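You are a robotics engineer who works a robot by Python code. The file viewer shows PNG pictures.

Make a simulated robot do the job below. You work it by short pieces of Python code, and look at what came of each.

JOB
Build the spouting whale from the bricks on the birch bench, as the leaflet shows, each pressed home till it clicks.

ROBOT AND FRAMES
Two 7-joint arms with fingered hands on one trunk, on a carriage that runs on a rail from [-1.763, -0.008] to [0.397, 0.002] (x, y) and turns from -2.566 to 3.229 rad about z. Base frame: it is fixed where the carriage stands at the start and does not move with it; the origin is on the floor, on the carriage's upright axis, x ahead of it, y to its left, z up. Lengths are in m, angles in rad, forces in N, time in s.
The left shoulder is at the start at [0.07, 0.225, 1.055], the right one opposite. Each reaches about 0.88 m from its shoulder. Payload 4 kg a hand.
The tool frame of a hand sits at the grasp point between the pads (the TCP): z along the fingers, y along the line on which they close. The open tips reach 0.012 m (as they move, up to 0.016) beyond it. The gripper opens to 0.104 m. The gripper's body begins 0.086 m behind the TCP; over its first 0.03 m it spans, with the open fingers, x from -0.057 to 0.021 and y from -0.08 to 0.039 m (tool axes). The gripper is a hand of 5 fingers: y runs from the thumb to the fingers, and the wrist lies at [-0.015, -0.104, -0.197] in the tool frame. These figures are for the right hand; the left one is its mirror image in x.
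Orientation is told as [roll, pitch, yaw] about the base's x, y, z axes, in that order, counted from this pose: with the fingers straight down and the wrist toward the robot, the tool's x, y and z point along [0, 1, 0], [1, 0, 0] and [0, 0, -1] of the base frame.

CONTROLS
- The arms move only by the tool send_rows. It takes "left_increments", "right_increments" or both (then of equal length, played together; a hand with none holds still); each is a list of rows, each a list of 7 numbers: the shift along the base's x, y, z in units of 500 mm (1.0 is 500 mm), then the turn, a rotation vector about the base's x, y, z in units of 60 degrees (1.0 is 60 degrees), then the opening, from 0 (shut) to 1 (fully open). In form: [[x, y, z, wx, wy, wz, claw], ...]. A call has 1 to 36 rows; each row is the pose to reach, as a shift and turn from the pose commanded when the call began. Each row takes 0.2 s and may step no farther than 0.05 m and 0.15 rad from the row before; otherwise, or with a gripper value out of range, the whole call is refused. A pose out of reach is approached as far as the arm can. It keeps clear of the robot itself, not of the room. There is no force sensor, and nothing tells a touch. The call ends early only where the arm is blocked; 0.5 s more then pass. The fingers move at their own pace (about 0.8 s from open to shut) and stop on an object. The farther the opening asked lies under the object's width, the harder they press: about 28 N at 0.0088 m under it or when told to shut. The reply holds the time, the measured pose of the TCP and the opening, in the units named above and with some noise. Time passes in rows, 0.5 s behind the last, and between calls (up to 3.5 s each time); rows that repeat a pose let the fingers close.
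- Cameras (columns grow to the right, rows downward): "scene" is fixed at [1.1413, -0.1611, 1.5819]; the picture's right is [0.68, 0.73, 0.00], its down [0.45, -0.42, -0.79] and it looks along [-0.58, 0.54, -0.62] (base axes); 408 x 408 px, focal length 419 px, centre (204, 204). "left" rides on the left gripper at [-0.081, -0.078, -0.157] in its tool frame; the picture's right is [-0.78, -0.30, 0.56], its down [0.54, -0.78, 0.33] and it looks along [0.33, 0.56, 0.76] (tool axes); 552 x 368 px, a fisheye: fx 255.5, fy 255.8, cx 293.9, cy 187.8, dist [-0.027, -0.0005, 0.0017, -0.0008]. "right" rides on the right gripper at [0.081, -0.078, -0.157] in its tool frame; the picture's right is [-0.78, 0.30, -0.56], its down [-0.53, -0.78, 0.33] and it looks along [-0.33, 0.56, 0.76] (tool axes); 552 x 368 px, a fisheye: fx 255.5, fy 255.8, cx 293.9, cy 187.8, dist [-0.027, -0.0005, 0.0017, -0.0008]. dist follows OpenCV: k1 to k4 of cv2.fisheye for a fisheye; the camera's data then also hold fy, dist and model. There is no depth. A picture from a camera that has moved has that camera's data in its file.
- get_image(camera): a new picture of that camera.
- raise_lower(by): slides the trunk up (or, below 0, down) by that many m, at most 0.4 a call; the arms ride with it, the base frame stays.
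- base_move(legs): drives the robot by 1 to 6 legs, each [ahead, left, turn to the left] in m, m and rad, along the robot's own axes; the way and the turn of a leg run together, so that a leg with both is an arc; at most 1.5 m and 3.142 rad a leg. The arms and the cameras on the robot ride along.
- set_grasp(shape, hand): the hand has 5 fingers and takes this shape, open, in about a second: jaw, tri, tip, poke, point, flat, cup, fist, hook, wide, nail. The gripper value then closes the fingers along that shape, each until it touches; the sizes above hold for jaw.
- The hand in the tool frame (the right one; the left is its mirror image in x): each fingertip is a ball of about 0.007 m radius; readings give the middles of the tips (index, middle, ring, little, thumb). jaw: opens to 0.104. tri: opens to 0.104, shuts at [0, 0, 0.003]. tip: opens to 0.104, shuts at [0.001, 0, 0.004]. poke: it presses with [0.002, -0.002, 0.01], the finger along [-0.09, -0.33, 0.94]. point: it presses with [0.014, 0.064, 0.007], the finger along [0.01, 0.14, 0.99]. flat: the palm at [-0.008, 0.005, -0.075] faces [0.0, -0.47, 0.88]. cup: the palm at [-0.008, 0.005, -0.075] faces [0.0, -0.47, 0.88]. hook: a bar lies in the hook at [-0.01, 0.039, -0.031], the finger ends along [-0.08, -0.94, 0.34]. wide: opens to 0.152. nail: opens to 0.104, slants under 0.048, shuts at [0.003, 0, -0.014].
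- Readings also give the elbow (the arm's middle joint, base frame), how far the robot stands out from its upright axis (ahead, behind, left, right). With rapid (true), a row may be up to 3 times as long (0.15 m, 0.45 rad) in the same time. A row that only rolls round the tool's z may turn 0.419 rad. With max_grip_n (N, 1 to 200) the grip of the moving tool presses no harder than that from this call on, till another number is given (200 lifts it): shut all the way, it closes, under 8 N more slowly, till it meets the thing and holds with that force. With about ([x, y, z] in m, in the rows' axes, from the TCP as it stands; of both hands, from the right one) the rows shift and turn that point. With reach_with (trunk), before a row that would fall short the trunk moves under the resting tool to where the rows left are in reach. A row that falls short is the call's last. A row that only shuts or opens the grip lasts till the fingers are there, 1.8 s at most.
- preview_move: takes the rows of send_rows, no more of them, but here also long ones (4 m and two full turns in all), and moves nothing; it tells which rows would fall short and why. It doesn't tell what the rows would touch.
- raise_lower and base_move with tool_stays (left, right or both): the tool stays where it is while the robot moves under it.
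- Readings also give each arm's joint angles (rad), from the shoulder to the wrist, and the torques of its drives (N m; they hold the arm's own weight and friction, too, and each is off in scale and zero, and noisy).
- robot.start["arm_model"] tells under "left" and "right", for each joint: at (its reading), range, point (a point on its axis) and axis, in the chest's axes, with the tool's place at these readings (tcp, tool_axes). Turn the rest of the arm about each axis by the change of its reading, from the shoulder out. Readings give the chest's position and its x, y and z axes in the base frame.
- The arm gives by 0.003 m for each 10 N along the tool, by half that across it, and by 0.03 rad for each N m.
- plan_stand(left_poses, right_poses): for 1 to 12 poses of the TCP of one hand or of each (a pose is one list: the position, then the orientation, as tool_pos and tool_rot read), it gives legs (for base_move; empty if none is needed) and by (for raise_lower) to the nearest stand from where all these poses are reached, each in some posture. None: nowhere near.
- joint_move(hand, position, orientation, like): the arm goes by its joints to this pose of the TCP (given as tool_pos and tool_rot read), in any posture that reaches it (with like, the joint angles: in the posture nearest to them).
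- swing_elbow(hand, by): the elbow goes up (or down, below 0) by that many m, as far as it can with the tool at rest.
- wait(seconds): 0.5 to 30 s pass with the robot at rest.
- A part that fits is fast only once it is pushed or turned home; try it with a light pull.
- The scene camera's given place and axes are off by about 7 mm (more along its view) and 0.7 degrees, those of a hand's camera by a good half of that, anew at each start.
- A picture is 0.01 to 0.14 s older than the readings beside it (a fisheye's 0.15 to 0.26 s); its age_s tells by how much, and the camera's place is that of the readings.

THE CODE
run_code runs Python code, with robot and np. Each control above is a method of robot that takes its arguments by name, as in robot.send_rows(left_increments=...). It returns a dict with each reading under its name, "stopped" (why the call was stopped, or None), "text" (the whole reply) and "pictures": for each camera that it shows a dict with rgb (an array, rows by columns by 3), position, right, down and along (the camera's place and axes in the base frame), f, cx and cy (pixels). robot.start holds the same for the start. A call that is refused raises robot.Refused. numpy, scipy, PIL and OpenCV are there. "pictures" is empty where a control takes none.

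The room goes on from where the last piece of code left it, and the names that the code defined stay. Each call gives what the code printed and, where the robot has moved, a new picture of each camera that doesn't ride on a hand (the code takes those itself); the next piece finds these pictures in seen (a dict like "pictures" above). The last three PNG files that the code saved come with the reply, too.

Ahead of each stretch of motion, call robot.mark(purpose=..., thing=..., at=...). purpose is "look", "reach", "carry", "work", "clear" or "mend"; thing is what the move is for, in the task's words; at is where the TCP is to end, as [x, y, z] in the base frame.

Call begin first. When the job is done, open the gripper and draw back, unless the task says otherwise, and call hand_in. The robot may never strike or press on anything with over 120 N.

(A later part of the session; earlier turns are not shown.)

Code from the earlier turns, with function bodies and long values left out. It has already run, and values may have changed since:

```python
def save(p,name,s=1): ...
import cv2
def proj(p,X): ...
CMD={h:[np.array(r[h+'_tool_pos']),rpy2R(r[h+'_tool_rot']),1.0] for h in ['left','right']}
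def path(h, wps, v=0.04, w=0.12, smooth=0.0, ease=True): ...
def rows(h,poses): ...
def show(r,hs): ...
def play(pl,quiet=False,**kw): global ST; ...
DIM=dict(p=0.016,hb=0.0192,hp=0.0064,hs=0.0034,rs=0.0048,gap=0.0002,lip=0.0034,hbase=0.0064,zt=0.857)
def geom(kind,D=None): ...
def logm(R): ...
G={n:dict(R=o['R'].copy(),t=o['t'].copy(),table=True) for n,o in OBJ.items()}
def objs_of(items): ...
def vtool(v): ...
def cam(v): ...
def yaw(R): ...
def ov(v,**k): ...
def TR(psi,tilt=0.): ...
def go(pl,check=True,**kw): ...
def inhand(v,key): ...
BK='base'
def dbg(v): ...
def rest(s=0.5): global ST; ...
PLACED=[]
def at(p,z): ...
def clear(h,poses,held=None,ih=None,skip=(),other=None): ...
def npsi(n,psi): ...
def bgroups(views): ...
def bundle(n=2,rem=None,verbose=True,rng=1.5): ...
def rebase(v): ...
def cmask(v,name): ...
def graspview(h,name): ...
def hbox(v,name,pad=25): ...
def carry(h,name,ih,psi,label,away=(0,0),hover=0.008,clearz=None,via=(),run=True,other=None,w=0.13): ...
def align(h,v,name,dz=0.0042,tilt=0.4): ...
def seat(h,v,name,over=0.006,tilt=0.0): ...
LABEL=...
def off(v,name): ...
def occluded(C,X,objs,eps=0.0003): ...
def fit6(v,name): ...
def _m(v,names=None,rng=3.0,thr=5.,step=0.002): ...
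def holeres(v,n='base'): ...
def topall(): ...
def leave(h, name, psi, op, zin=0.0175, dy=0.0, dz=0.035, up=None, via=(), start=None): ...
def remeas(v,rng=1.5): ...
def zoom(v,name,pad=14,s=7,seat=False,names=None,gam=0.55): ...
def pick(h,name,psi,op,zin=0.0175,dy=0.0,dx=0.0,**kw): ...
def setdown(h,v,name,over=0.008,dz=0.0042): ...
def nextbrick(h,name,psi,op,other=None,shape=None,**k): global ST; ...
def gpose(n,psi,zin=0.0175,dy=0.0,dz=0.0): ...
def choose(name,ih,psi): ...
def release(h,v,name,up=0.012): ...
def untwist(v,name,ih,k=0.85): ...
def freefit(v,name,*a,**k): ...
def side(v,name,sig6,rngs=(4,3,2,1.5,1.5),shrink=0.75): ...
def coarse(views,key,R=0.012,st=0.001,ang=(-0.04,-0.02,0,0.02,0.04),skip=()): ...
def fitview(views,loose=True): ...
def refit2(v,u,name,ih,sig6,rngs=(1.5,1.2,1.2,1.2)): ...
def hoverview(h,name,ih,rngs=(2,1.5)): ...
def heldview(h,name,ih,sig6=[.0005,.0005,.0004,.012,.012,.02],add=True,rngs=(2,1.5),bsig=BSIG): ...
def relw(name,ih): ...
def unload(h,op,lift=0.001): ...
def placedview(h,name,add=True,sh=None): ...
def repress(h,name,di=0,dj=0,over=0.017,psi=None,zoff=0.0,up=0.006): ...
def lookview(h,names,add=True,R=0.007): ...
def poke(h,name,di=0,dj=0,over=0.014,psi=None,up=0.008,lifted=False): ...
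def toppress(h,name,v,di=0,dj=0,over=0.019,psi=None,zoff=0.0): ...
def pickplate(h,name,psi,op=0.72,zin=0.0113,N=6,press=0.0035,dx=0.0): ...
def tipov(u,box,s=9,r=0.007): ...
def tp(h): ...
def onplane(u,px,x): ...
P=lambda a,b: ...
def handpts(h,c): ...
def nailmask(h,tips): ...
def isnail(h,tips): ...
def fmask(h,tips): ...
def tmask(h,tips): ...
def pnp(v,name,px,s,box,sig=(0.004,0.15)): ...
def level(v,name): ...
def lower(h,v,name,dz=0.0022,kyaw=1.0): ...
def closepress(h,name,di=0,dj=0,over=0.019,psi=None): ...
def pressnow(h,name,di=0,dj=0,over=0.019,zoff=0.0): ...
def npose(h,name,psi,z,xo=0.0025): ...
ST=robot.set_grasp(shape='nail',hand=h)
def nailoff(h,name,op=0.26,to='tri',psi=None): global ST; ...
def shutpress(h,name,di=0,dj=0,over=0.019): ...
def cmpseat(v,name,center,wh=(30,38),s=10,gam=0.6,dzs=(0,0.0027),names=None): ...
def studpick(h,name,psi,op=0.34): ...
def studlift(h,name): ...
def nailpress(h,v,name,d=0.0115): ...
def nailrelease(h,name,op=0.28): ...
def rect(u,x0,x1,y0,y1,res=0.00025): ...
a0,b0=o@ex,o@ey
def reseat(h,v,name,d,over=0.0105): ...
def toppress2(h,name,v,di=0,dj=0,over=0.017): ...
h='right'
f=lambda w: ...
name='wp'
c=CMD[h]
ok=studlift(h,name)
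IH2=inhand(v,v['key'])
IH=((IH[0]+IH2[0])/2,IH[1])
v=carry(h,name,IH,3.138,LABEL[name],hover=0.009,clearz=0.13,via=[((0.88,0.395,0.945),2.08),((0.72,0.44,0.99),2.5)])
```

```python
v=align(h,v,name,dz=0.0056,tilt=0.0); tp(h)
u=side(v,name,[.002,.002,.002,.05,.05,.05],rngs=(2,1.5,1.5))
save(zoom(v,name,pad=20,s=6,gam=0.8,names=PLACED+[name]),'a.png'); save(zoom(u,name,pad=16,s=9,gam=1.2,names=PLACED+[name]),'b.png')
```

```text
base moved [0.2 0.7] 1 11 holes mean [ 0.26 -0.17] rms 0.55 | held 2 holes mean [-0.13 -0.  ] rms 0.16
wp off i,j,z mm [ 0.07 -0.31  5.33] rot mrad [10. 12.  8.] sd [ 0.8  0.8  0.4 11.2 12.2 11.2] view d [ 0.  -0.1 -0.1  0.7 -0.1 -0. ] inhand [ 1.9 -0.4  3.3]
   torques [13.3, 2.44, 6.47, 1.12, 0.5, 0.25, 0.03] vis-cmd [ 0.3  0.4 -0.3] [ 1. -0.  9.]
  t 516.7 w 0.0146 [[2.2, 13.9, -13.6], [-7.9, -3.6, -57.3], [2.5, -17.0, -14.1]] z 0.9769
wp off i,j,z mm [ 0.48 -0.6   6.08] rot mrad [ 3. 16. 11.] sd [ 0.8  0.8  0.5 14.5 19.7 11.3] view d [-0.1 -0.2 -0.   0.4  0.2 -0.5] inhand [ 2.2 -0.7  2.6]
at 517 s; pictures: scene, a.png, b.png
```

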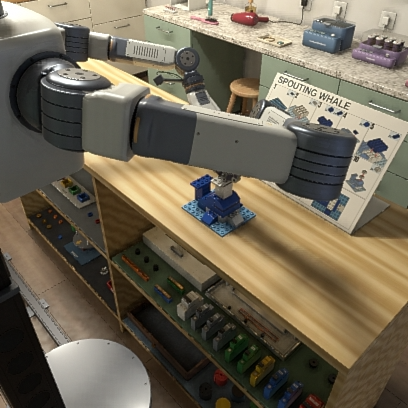

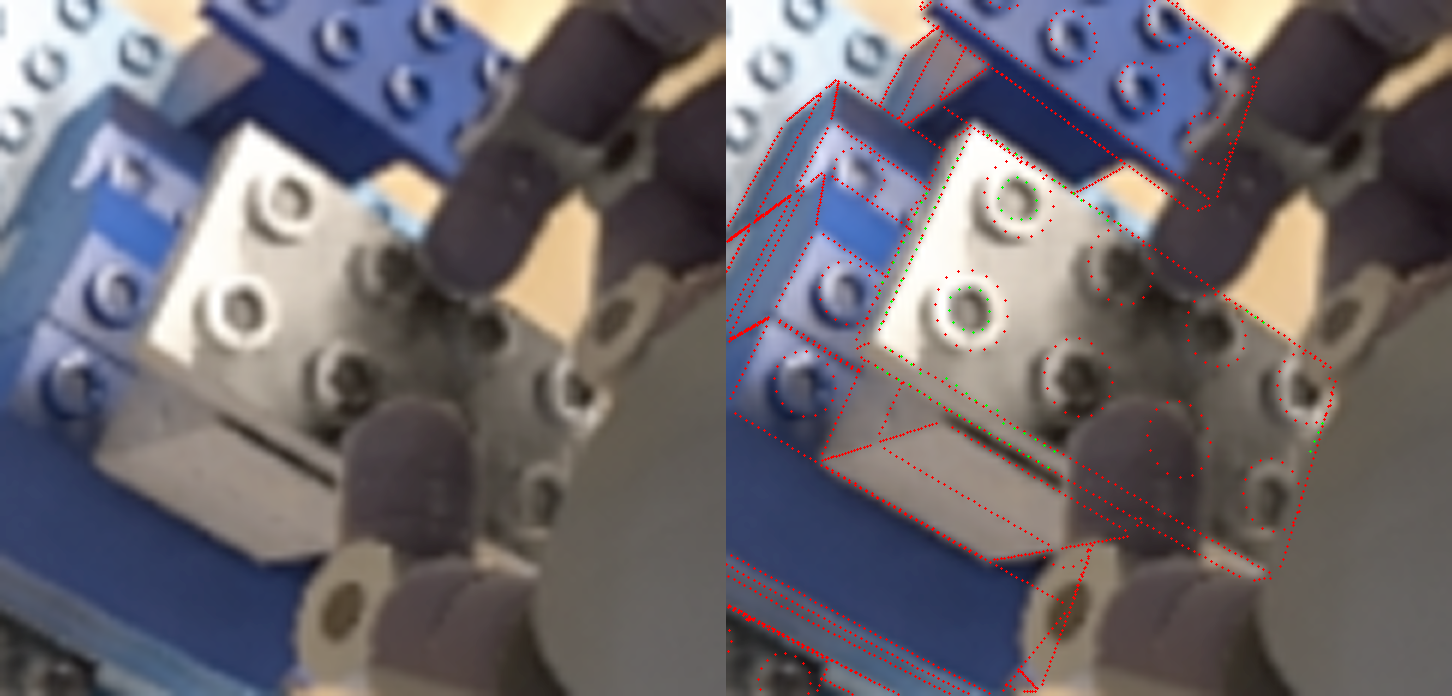

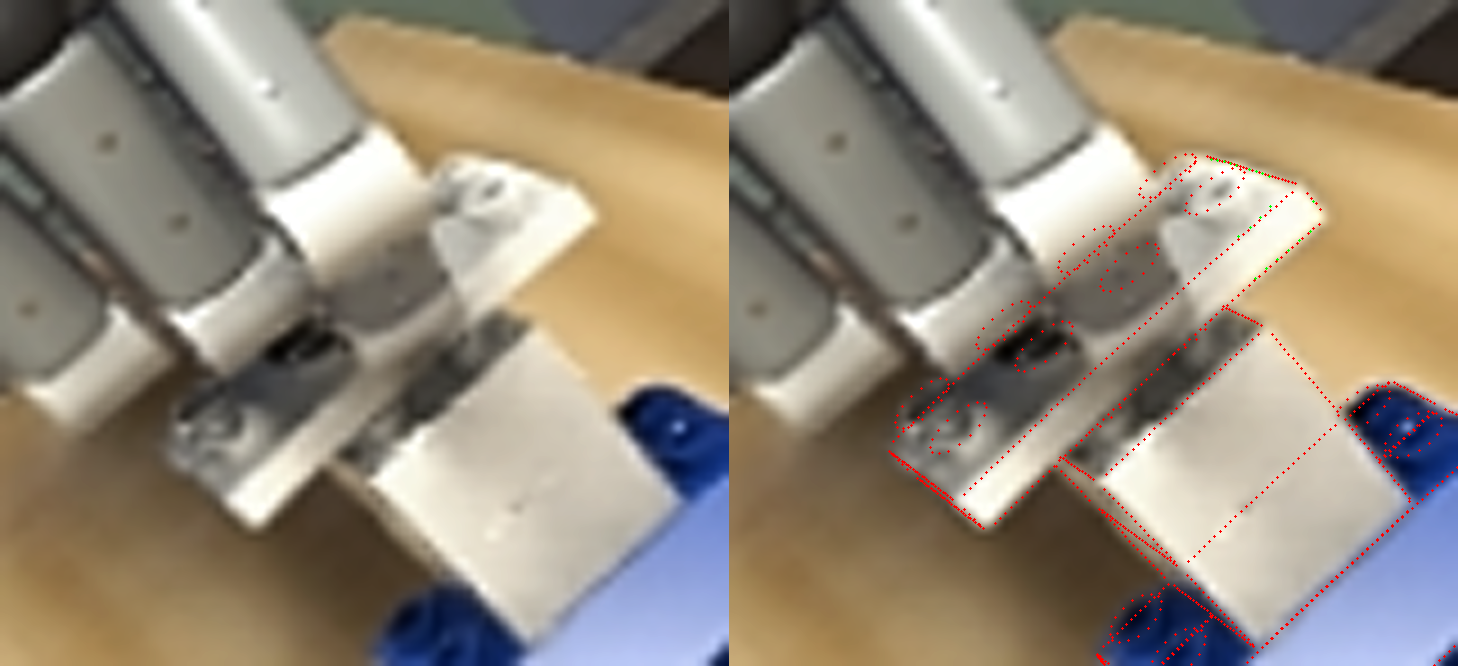

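```python
v=lower(h,v,name,dz=0.001,kyaw=1.0)
u=side(v,name,[.002,.002,.002,.05,.05,.05],rngs=(2,1.5,1.5))
save(zoom(v,name,pad=20,s=6,gam=0.8,names=PLACED+[name]),'a.png'); save(zoom(u,name,pad=16,s=9,gam=1.2,names=PLACED+[name]),'b.png')
```

```text
t 518.0 w 0.0150 [[2.2, 13.9, -13.6], [-7.9, -3.6, -57.3], [2.3, -15.8, -14.9]] z 0.9724
   base moved [ 0.7 -1.6] -3 9 holes mean [ 0.28 -0.22] rms 0.53 | held 2 holes mean [-0.19  0.08] rms 0.24
wp off i,j,z mm [-0.31  0.3   2.71] rot mrad [17. -1.  8.] sd [ 0.8  0.8  0.8 22.2 19.3 14.4] view d [ 0.2 -0.3  0.6  1.3 -0.1 -0.1] inhand [ 1.8 -0.5  2.6]
   torques [11.94, 2.65, 5.12, 0.74, 0.19, 0.17, 0.0] vis-cmd [ 0.5 -1.8  1.8] [-0.  1. -6.]
wp off i,j,z mm [0.17 0.16 3.53] rot mrad [21. -2.  6.] sd [ 0.9  0.8  0.7 22.8 19.8 14.4] view d [-0.1  0.3  0.7  1.2  0.2 -0.5] inhand [ 2.  -0.9  1.9]
at 518 s; pictures: scene, a.png, b.png
```

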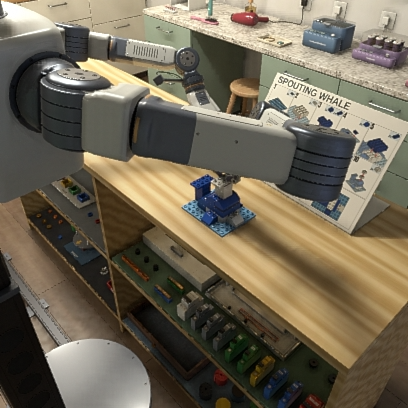

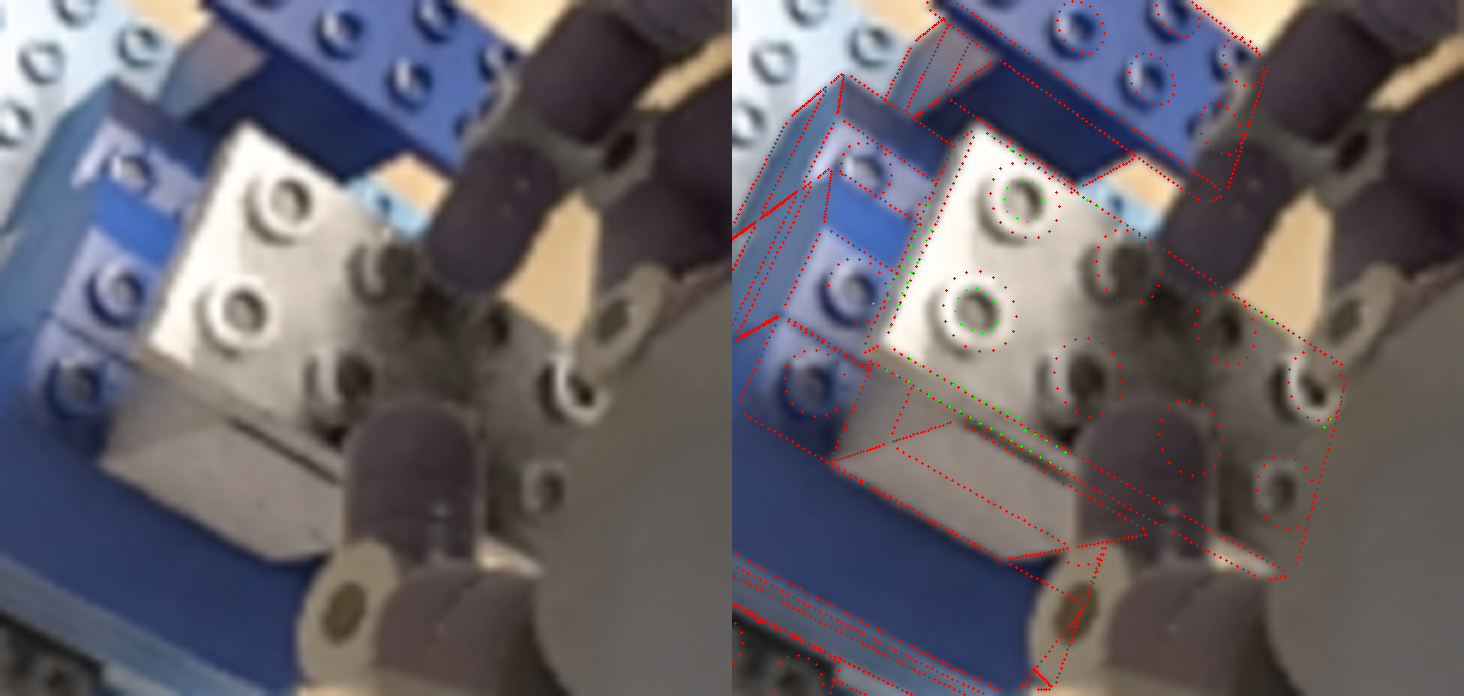

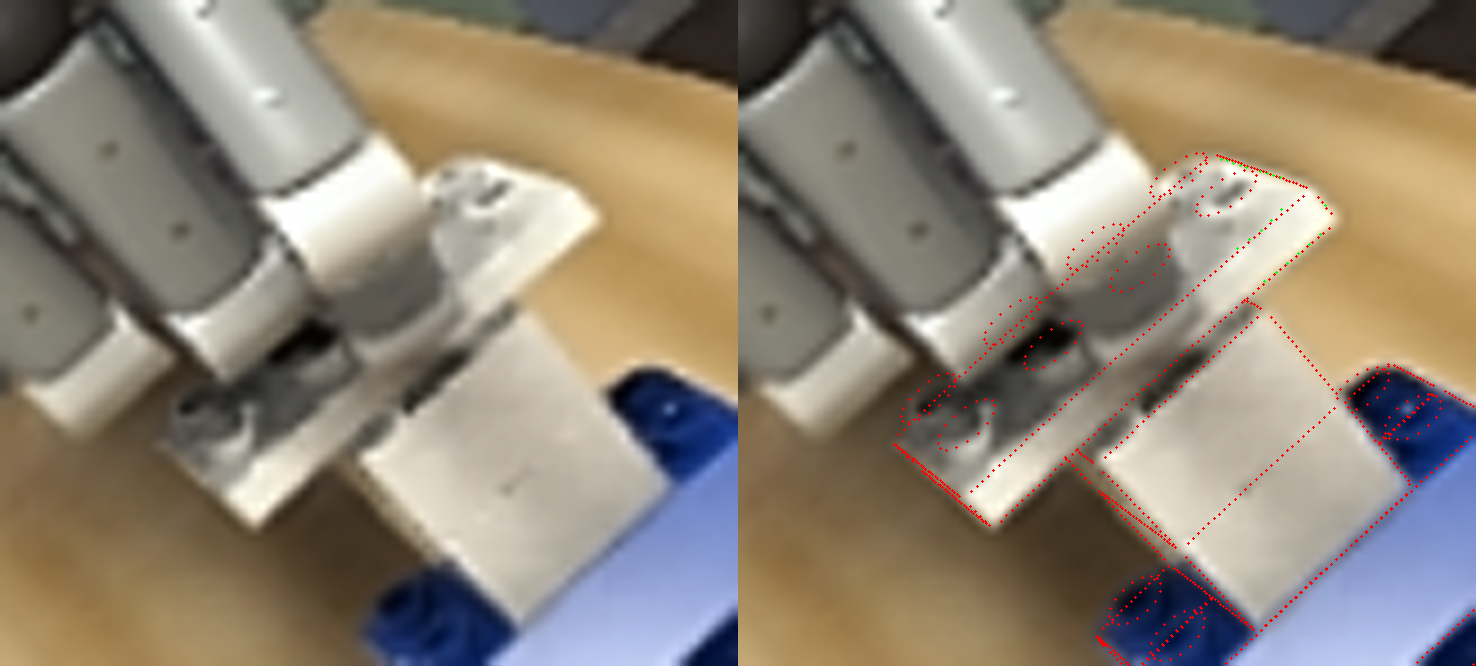

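```python
v=nailpress(h,v,name,d=0.0125)
u=side(v,name,[.002,.002,.002,.05,.05,.05],rngs=(2,1.5,1.5))
save(zoom(v,name,pad=20,s=6,gam=0.8,seat=True,names=PLACED+[name]),'a.png'); save(zoom(u,name,pad=16,s=9,gam=1.2,seat=True,names=PLACED+[name]),'b.png')
```

```text
right t 519.5 pos [0.5363 0.4676 0.9685] err mm [0.4 0.4 9.6] rot err mrad [ 3.  5. -8.] w 0.0174 q [ 1.35  0.99 -1.75  1.85  1.87 -0.77 -0.93] elb [0.88 0.29 1.26]
  t 519.5 w 0.0174 [[2.5, 14.6, -15.0], [-7.9, -3.6, -57.3], [2.3, -15.8, -14.9]] z 0.9685
   base moved [0.6 0.8] 1 8 holes mean [ 0.12 -0.1 ] rms 0.36 | held 2 holes mean [-0.09  0.02] rms 0.17
wp off i,j,z mm [-0.51  0.69 -0.68] rot mrad [14. -1.  7.] sd [ 1.3  1.1  1.7 21.7 21.2 13.3] view d [ 0.3 -0.2 -0.7  1.3  0.5 -0. ] inhand [1.7 0.1 0.3]
   torques [6.8, 2.56, 0.55, 0.04, -0.63, -0.49, -0.16] vis-cmd [ 1.  -0.1  8.6] [ 4.  5. -7.]
   depth: centre 0.01 corners {(16, -32): -0.1, (-16, -32): -0.3, (16, 32): 0.3, (-16, 32): 0.1} sd [ 0.4 12.8 12.8]
wp off i,j,z mm [0.26 0.15 0.41] rot mrad [ 4. -6.  8.] sd [ 0.9  0.8  0.7 21.7 18.5 12.8] view d [-0.  -0.1 -0.6  1.4  0.7  0.1] inhand [ 2.2 -0.6 -0.8]
at 519 s; pictures: scene, a.png, b.png
```

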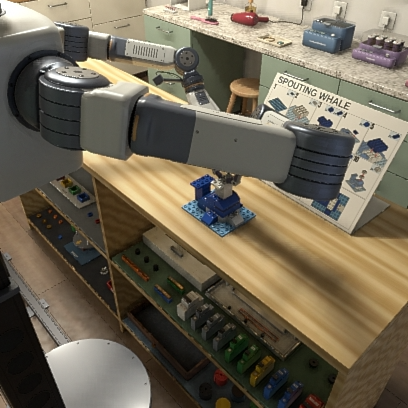

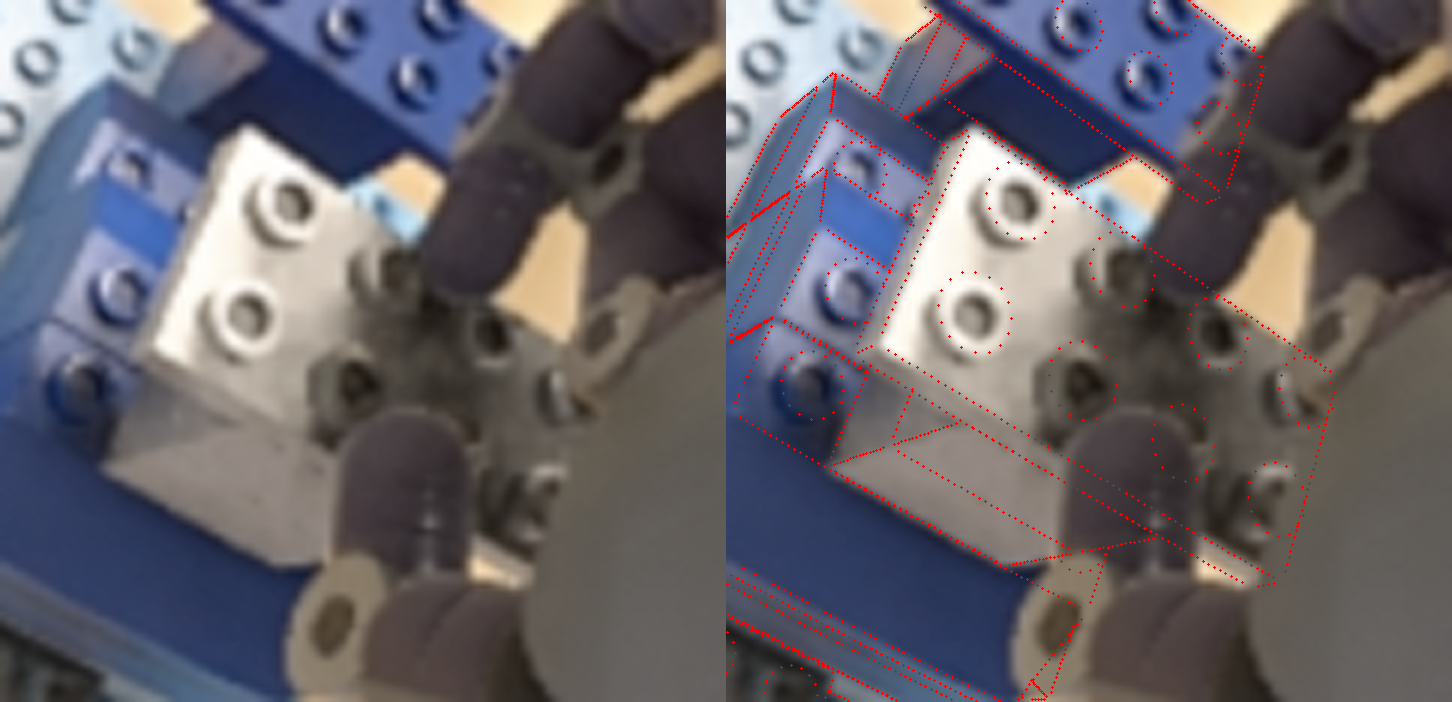

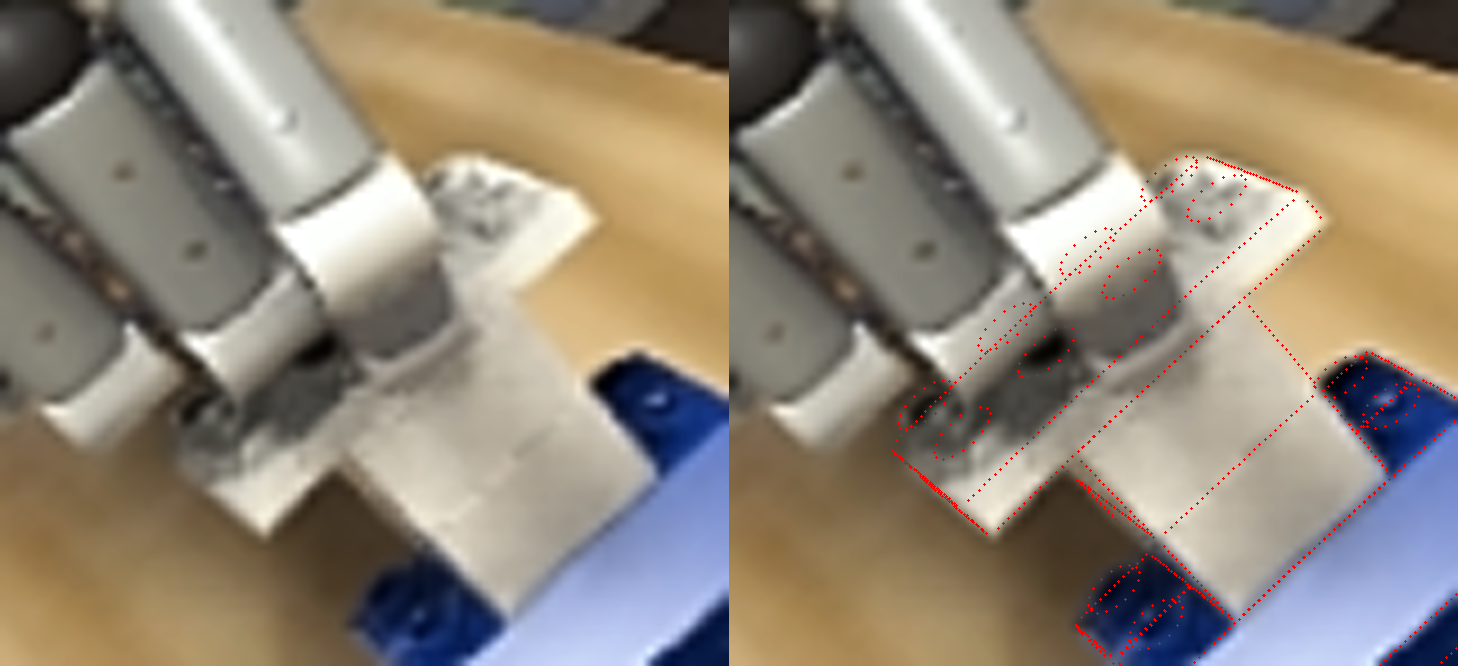

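```python
c=CMD[h]; st=nailrelease(h,name); s=st[-1]; CMD[h]=list(s); pk=np.array([0.74,0.43,DIM['zt']+0.085])
rest_=path(h,[(at(s[0],s[0][2]+0.022),s[1],0.36,0.025),(at(s[0]+0.6*(pk-s[0]),s[0][2]+0.02),TR(2.95),0.45),(pk,TR(2.85),1.0)],smooth=0.8,v=0.045)
cl=clear(h,rest_); CMD[h]=c
robot.mark(purpose="clear",thing=LABEL[name],at=list(pk))
if min(cl.values())>0.001 and go({h:st+rest_+[rest_[-1]]},max_grip_n=200):
    rest(); vl=lookview('left',[],add=False); vr=lookview('right',[],add=False); print(G[BK]['t'],yaw(G[BK]['R']))
    def whole(u,s=6):
        V=np.vstack([geom(o['kind'])[0]@o['R'].T+o['t'] for o in objs_of(u['items']).values()]); uv=proj(cam(u),V)
        b=[max(0,int(uv[:,0].min()-8)),max(0,int(uv[:,1].min()-12)),int(uv[:,0].max()+8),int(uv[:,1].max()+8)]
        a=cv2.resize(np.clip(u['pic']['rgb'][b[1]:b[3],b[0]:b[2]],0,255),None,fx=s,fy=s,interpolation=cv2.INTER_CUBIC).clip(0,255); a=(255*(a/255.)**0.7).astype(np.uint8)
        return np.hstack([a,ov(u,box=b,s=s,gam=0.7,names=PLACED+['base'])])
    save(whole(vr),'a.png'); save(whole(vl),'b.png')
    r=robot.get_image(camera='scene'); a=r['pictures']['scene']['rgb']; save(cv2.resize(a[155:245,175:275],None,fx=9,fy=9,interpolation=cv2.INTER_CUBIC),'c.png')
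```

```text
right 8 rows, clearance mm: [('wp', np.float64(9.6), 0), ('w22a', np.float64(15.6), 0), ('w22b', np.float64(34.3), 0), ('s24c', np.float64(52.7), 0)] other 128
right t 523.4 pos [0.7417 0.4296 0.9448] err mm [ 1.7 -0.4  0.7] rot err mrad [-3.  4. -4.] w 0.0957 q [ 1.18  1.45 -1.68  1.79  2.12 -0.78 -1.29] elb [0.94 0.15 1.29]
   coarse base_524.0 [-2. -2.] 0.015
view d [ 0.2  0.3 -0.1 -0.3  0.3  0.2] base moved [-1.5 -1.6] 7 no holes {}
view d [ 0.1  0.2 -0.6  0.1  0.1 -0.2] base moved [-0.5 -1.4] 3 no holes {}
[0.5204 0.4636 0.8591] -0.0019198492218083553
at 529 s; pictures: scene, a.png, b.png, c.png
```

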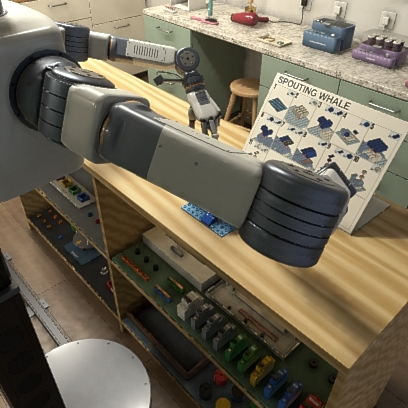

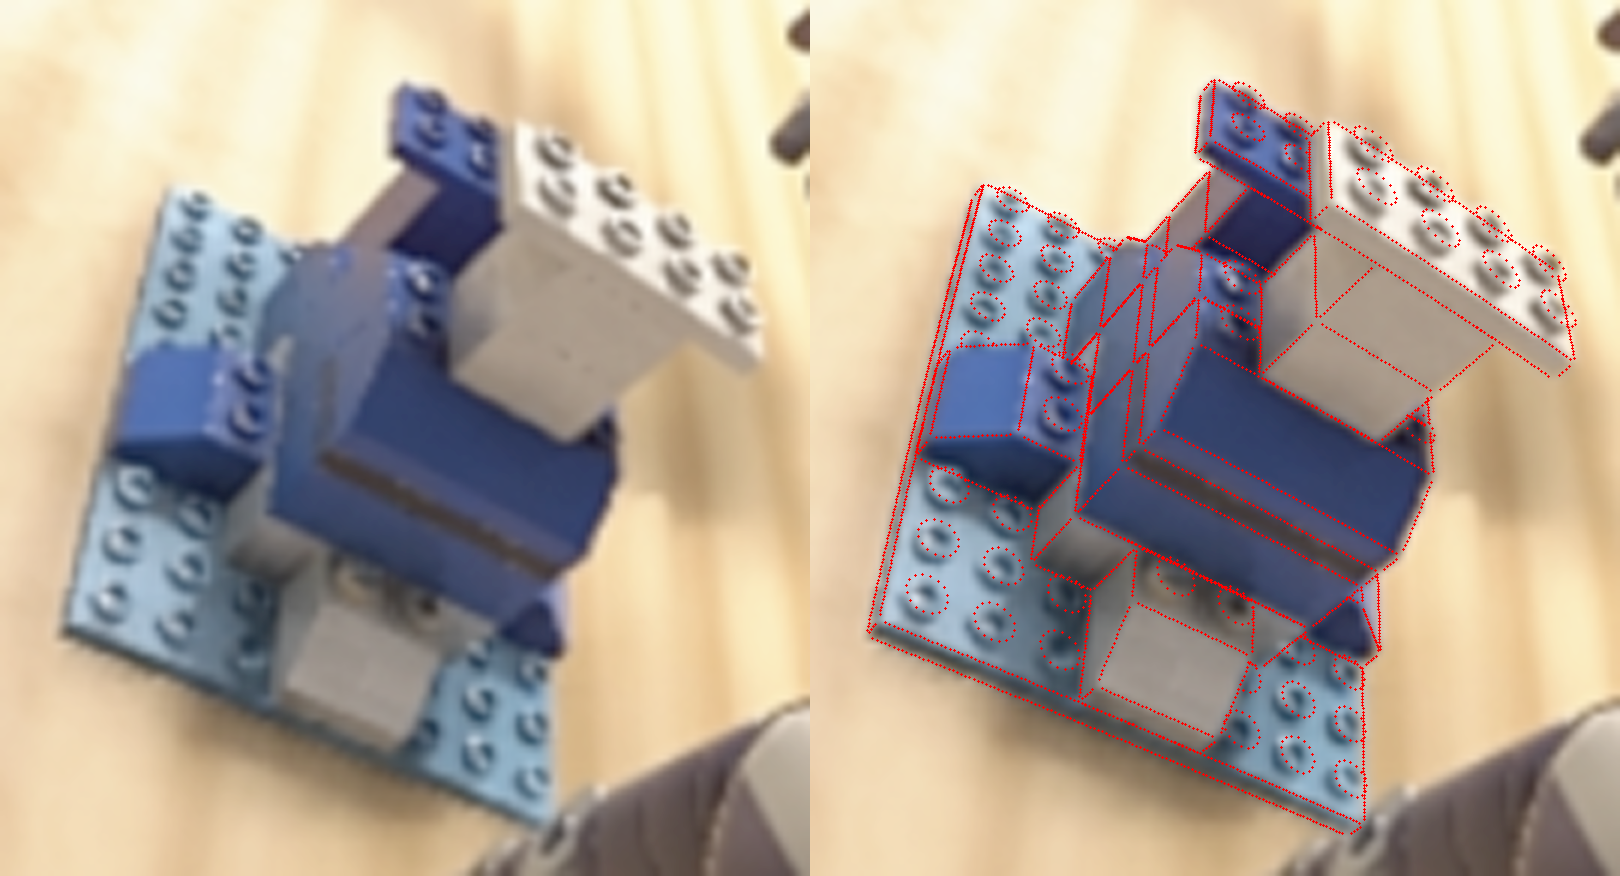

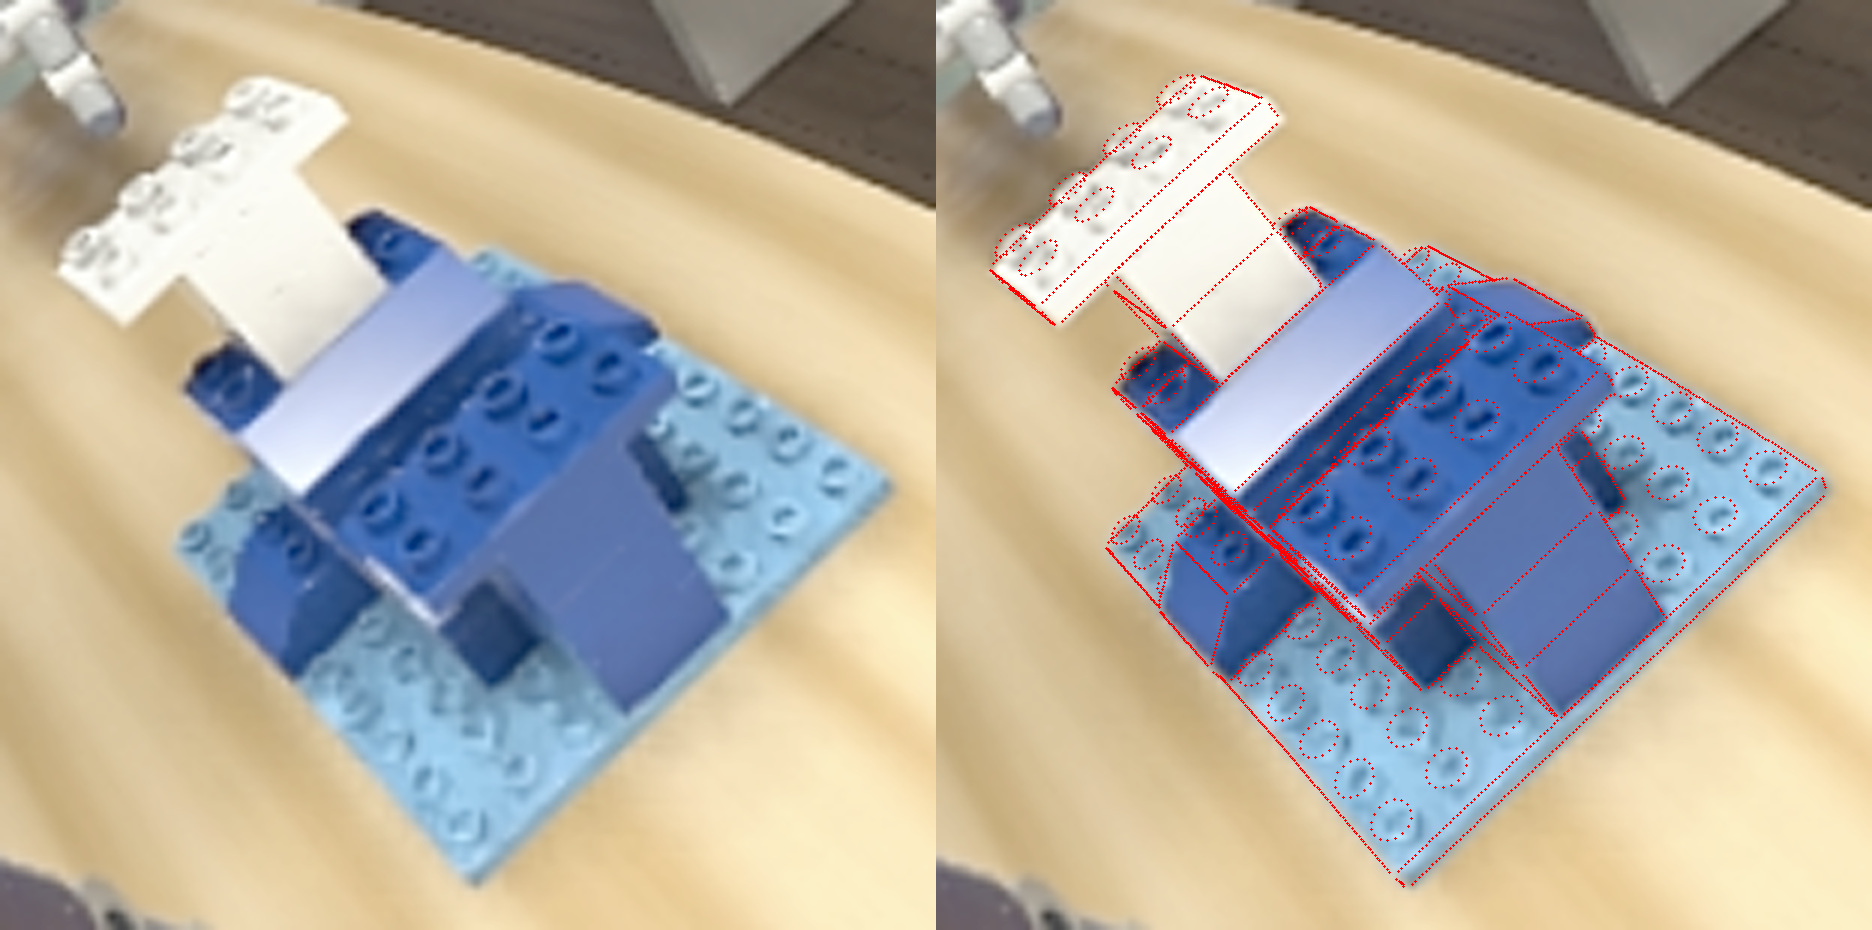

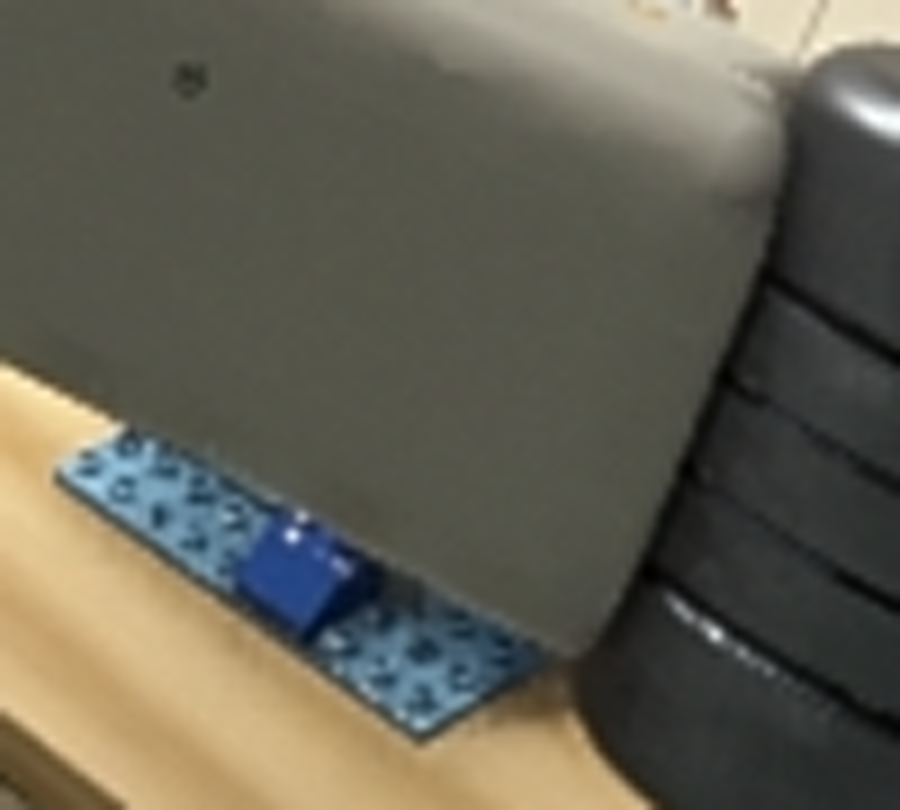

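```python
save(rect(vr,a0+0.0,a0+0.44,b0-0.005,b0+0.21,0.0003),'a.png'); save(rect(vl,a0+0.0,a0+0.44,b0-0.005,b0+0.21,0.0003),'b.png')
print(len(PLACED),PLACED, ST['left_gripper_width'],ST['right_gripper_width'])
```

```text
20 ['w24b', 'w24a', 'b24a', 'b22b', 's22a', 's22b', 'b24b', 'b24c', 's24a', 'b22a', 'bp_b', 'kp', 's24c', 's24b', 'b22c', 'bp_a', 'w22b', 'w22a', 'ws', 'wp'] 0.1012 0.0956
at 529 s; pictures: a.png, b.png
```

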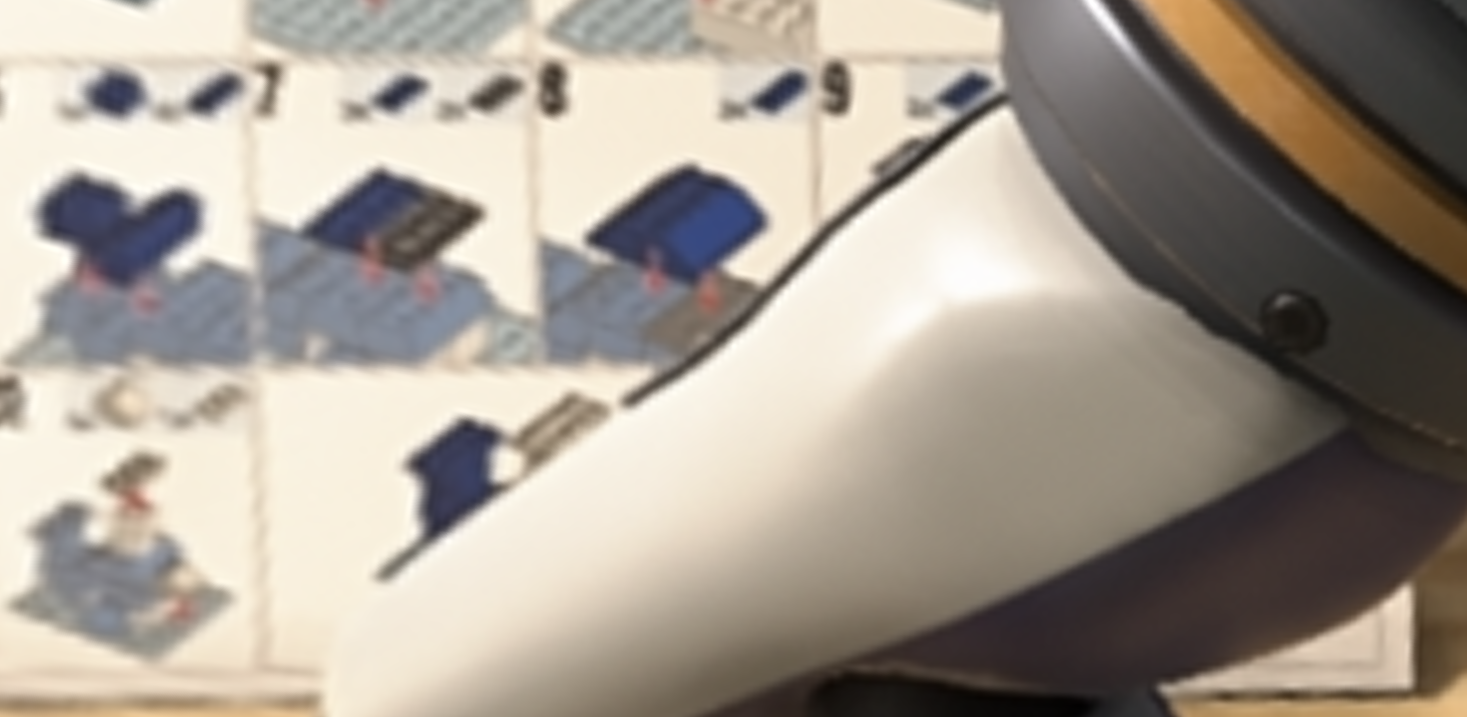

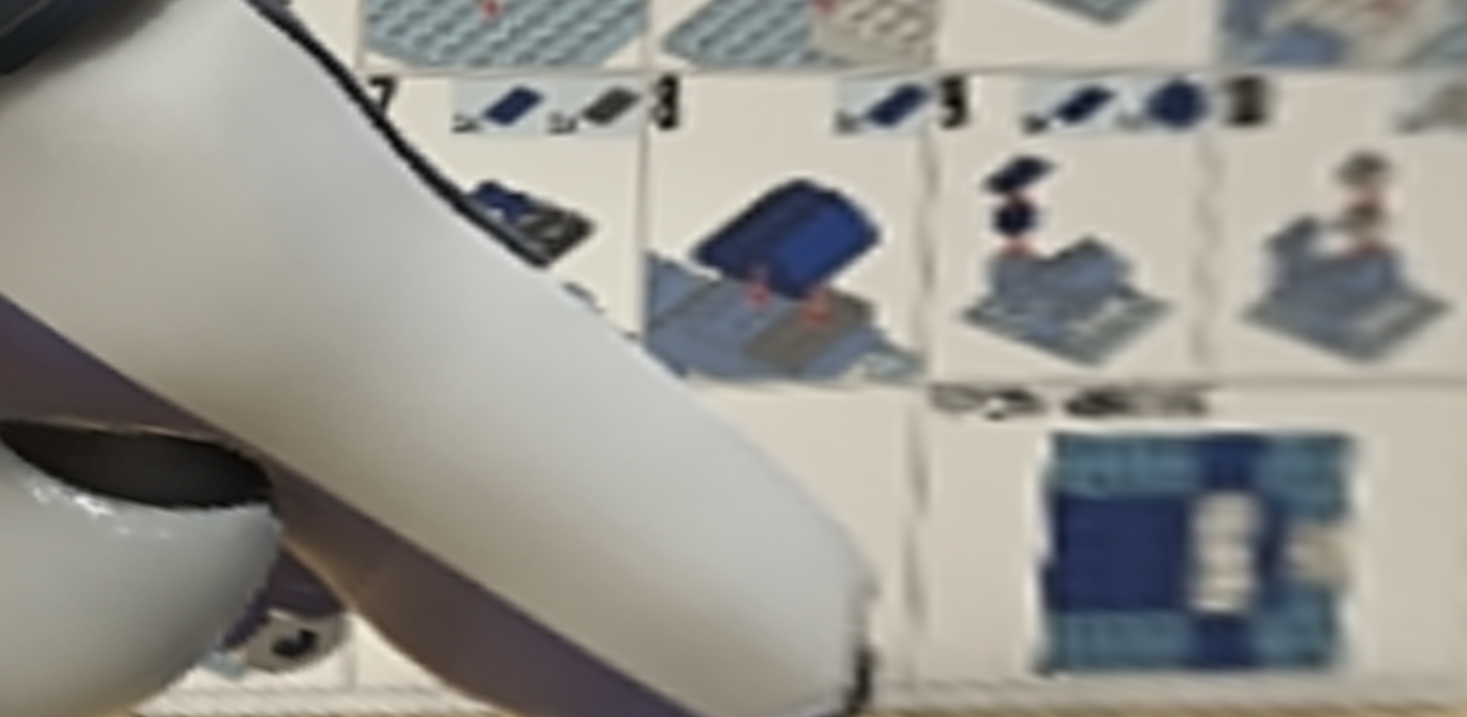

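Request:
hand_in()

```text
Handed in.
```

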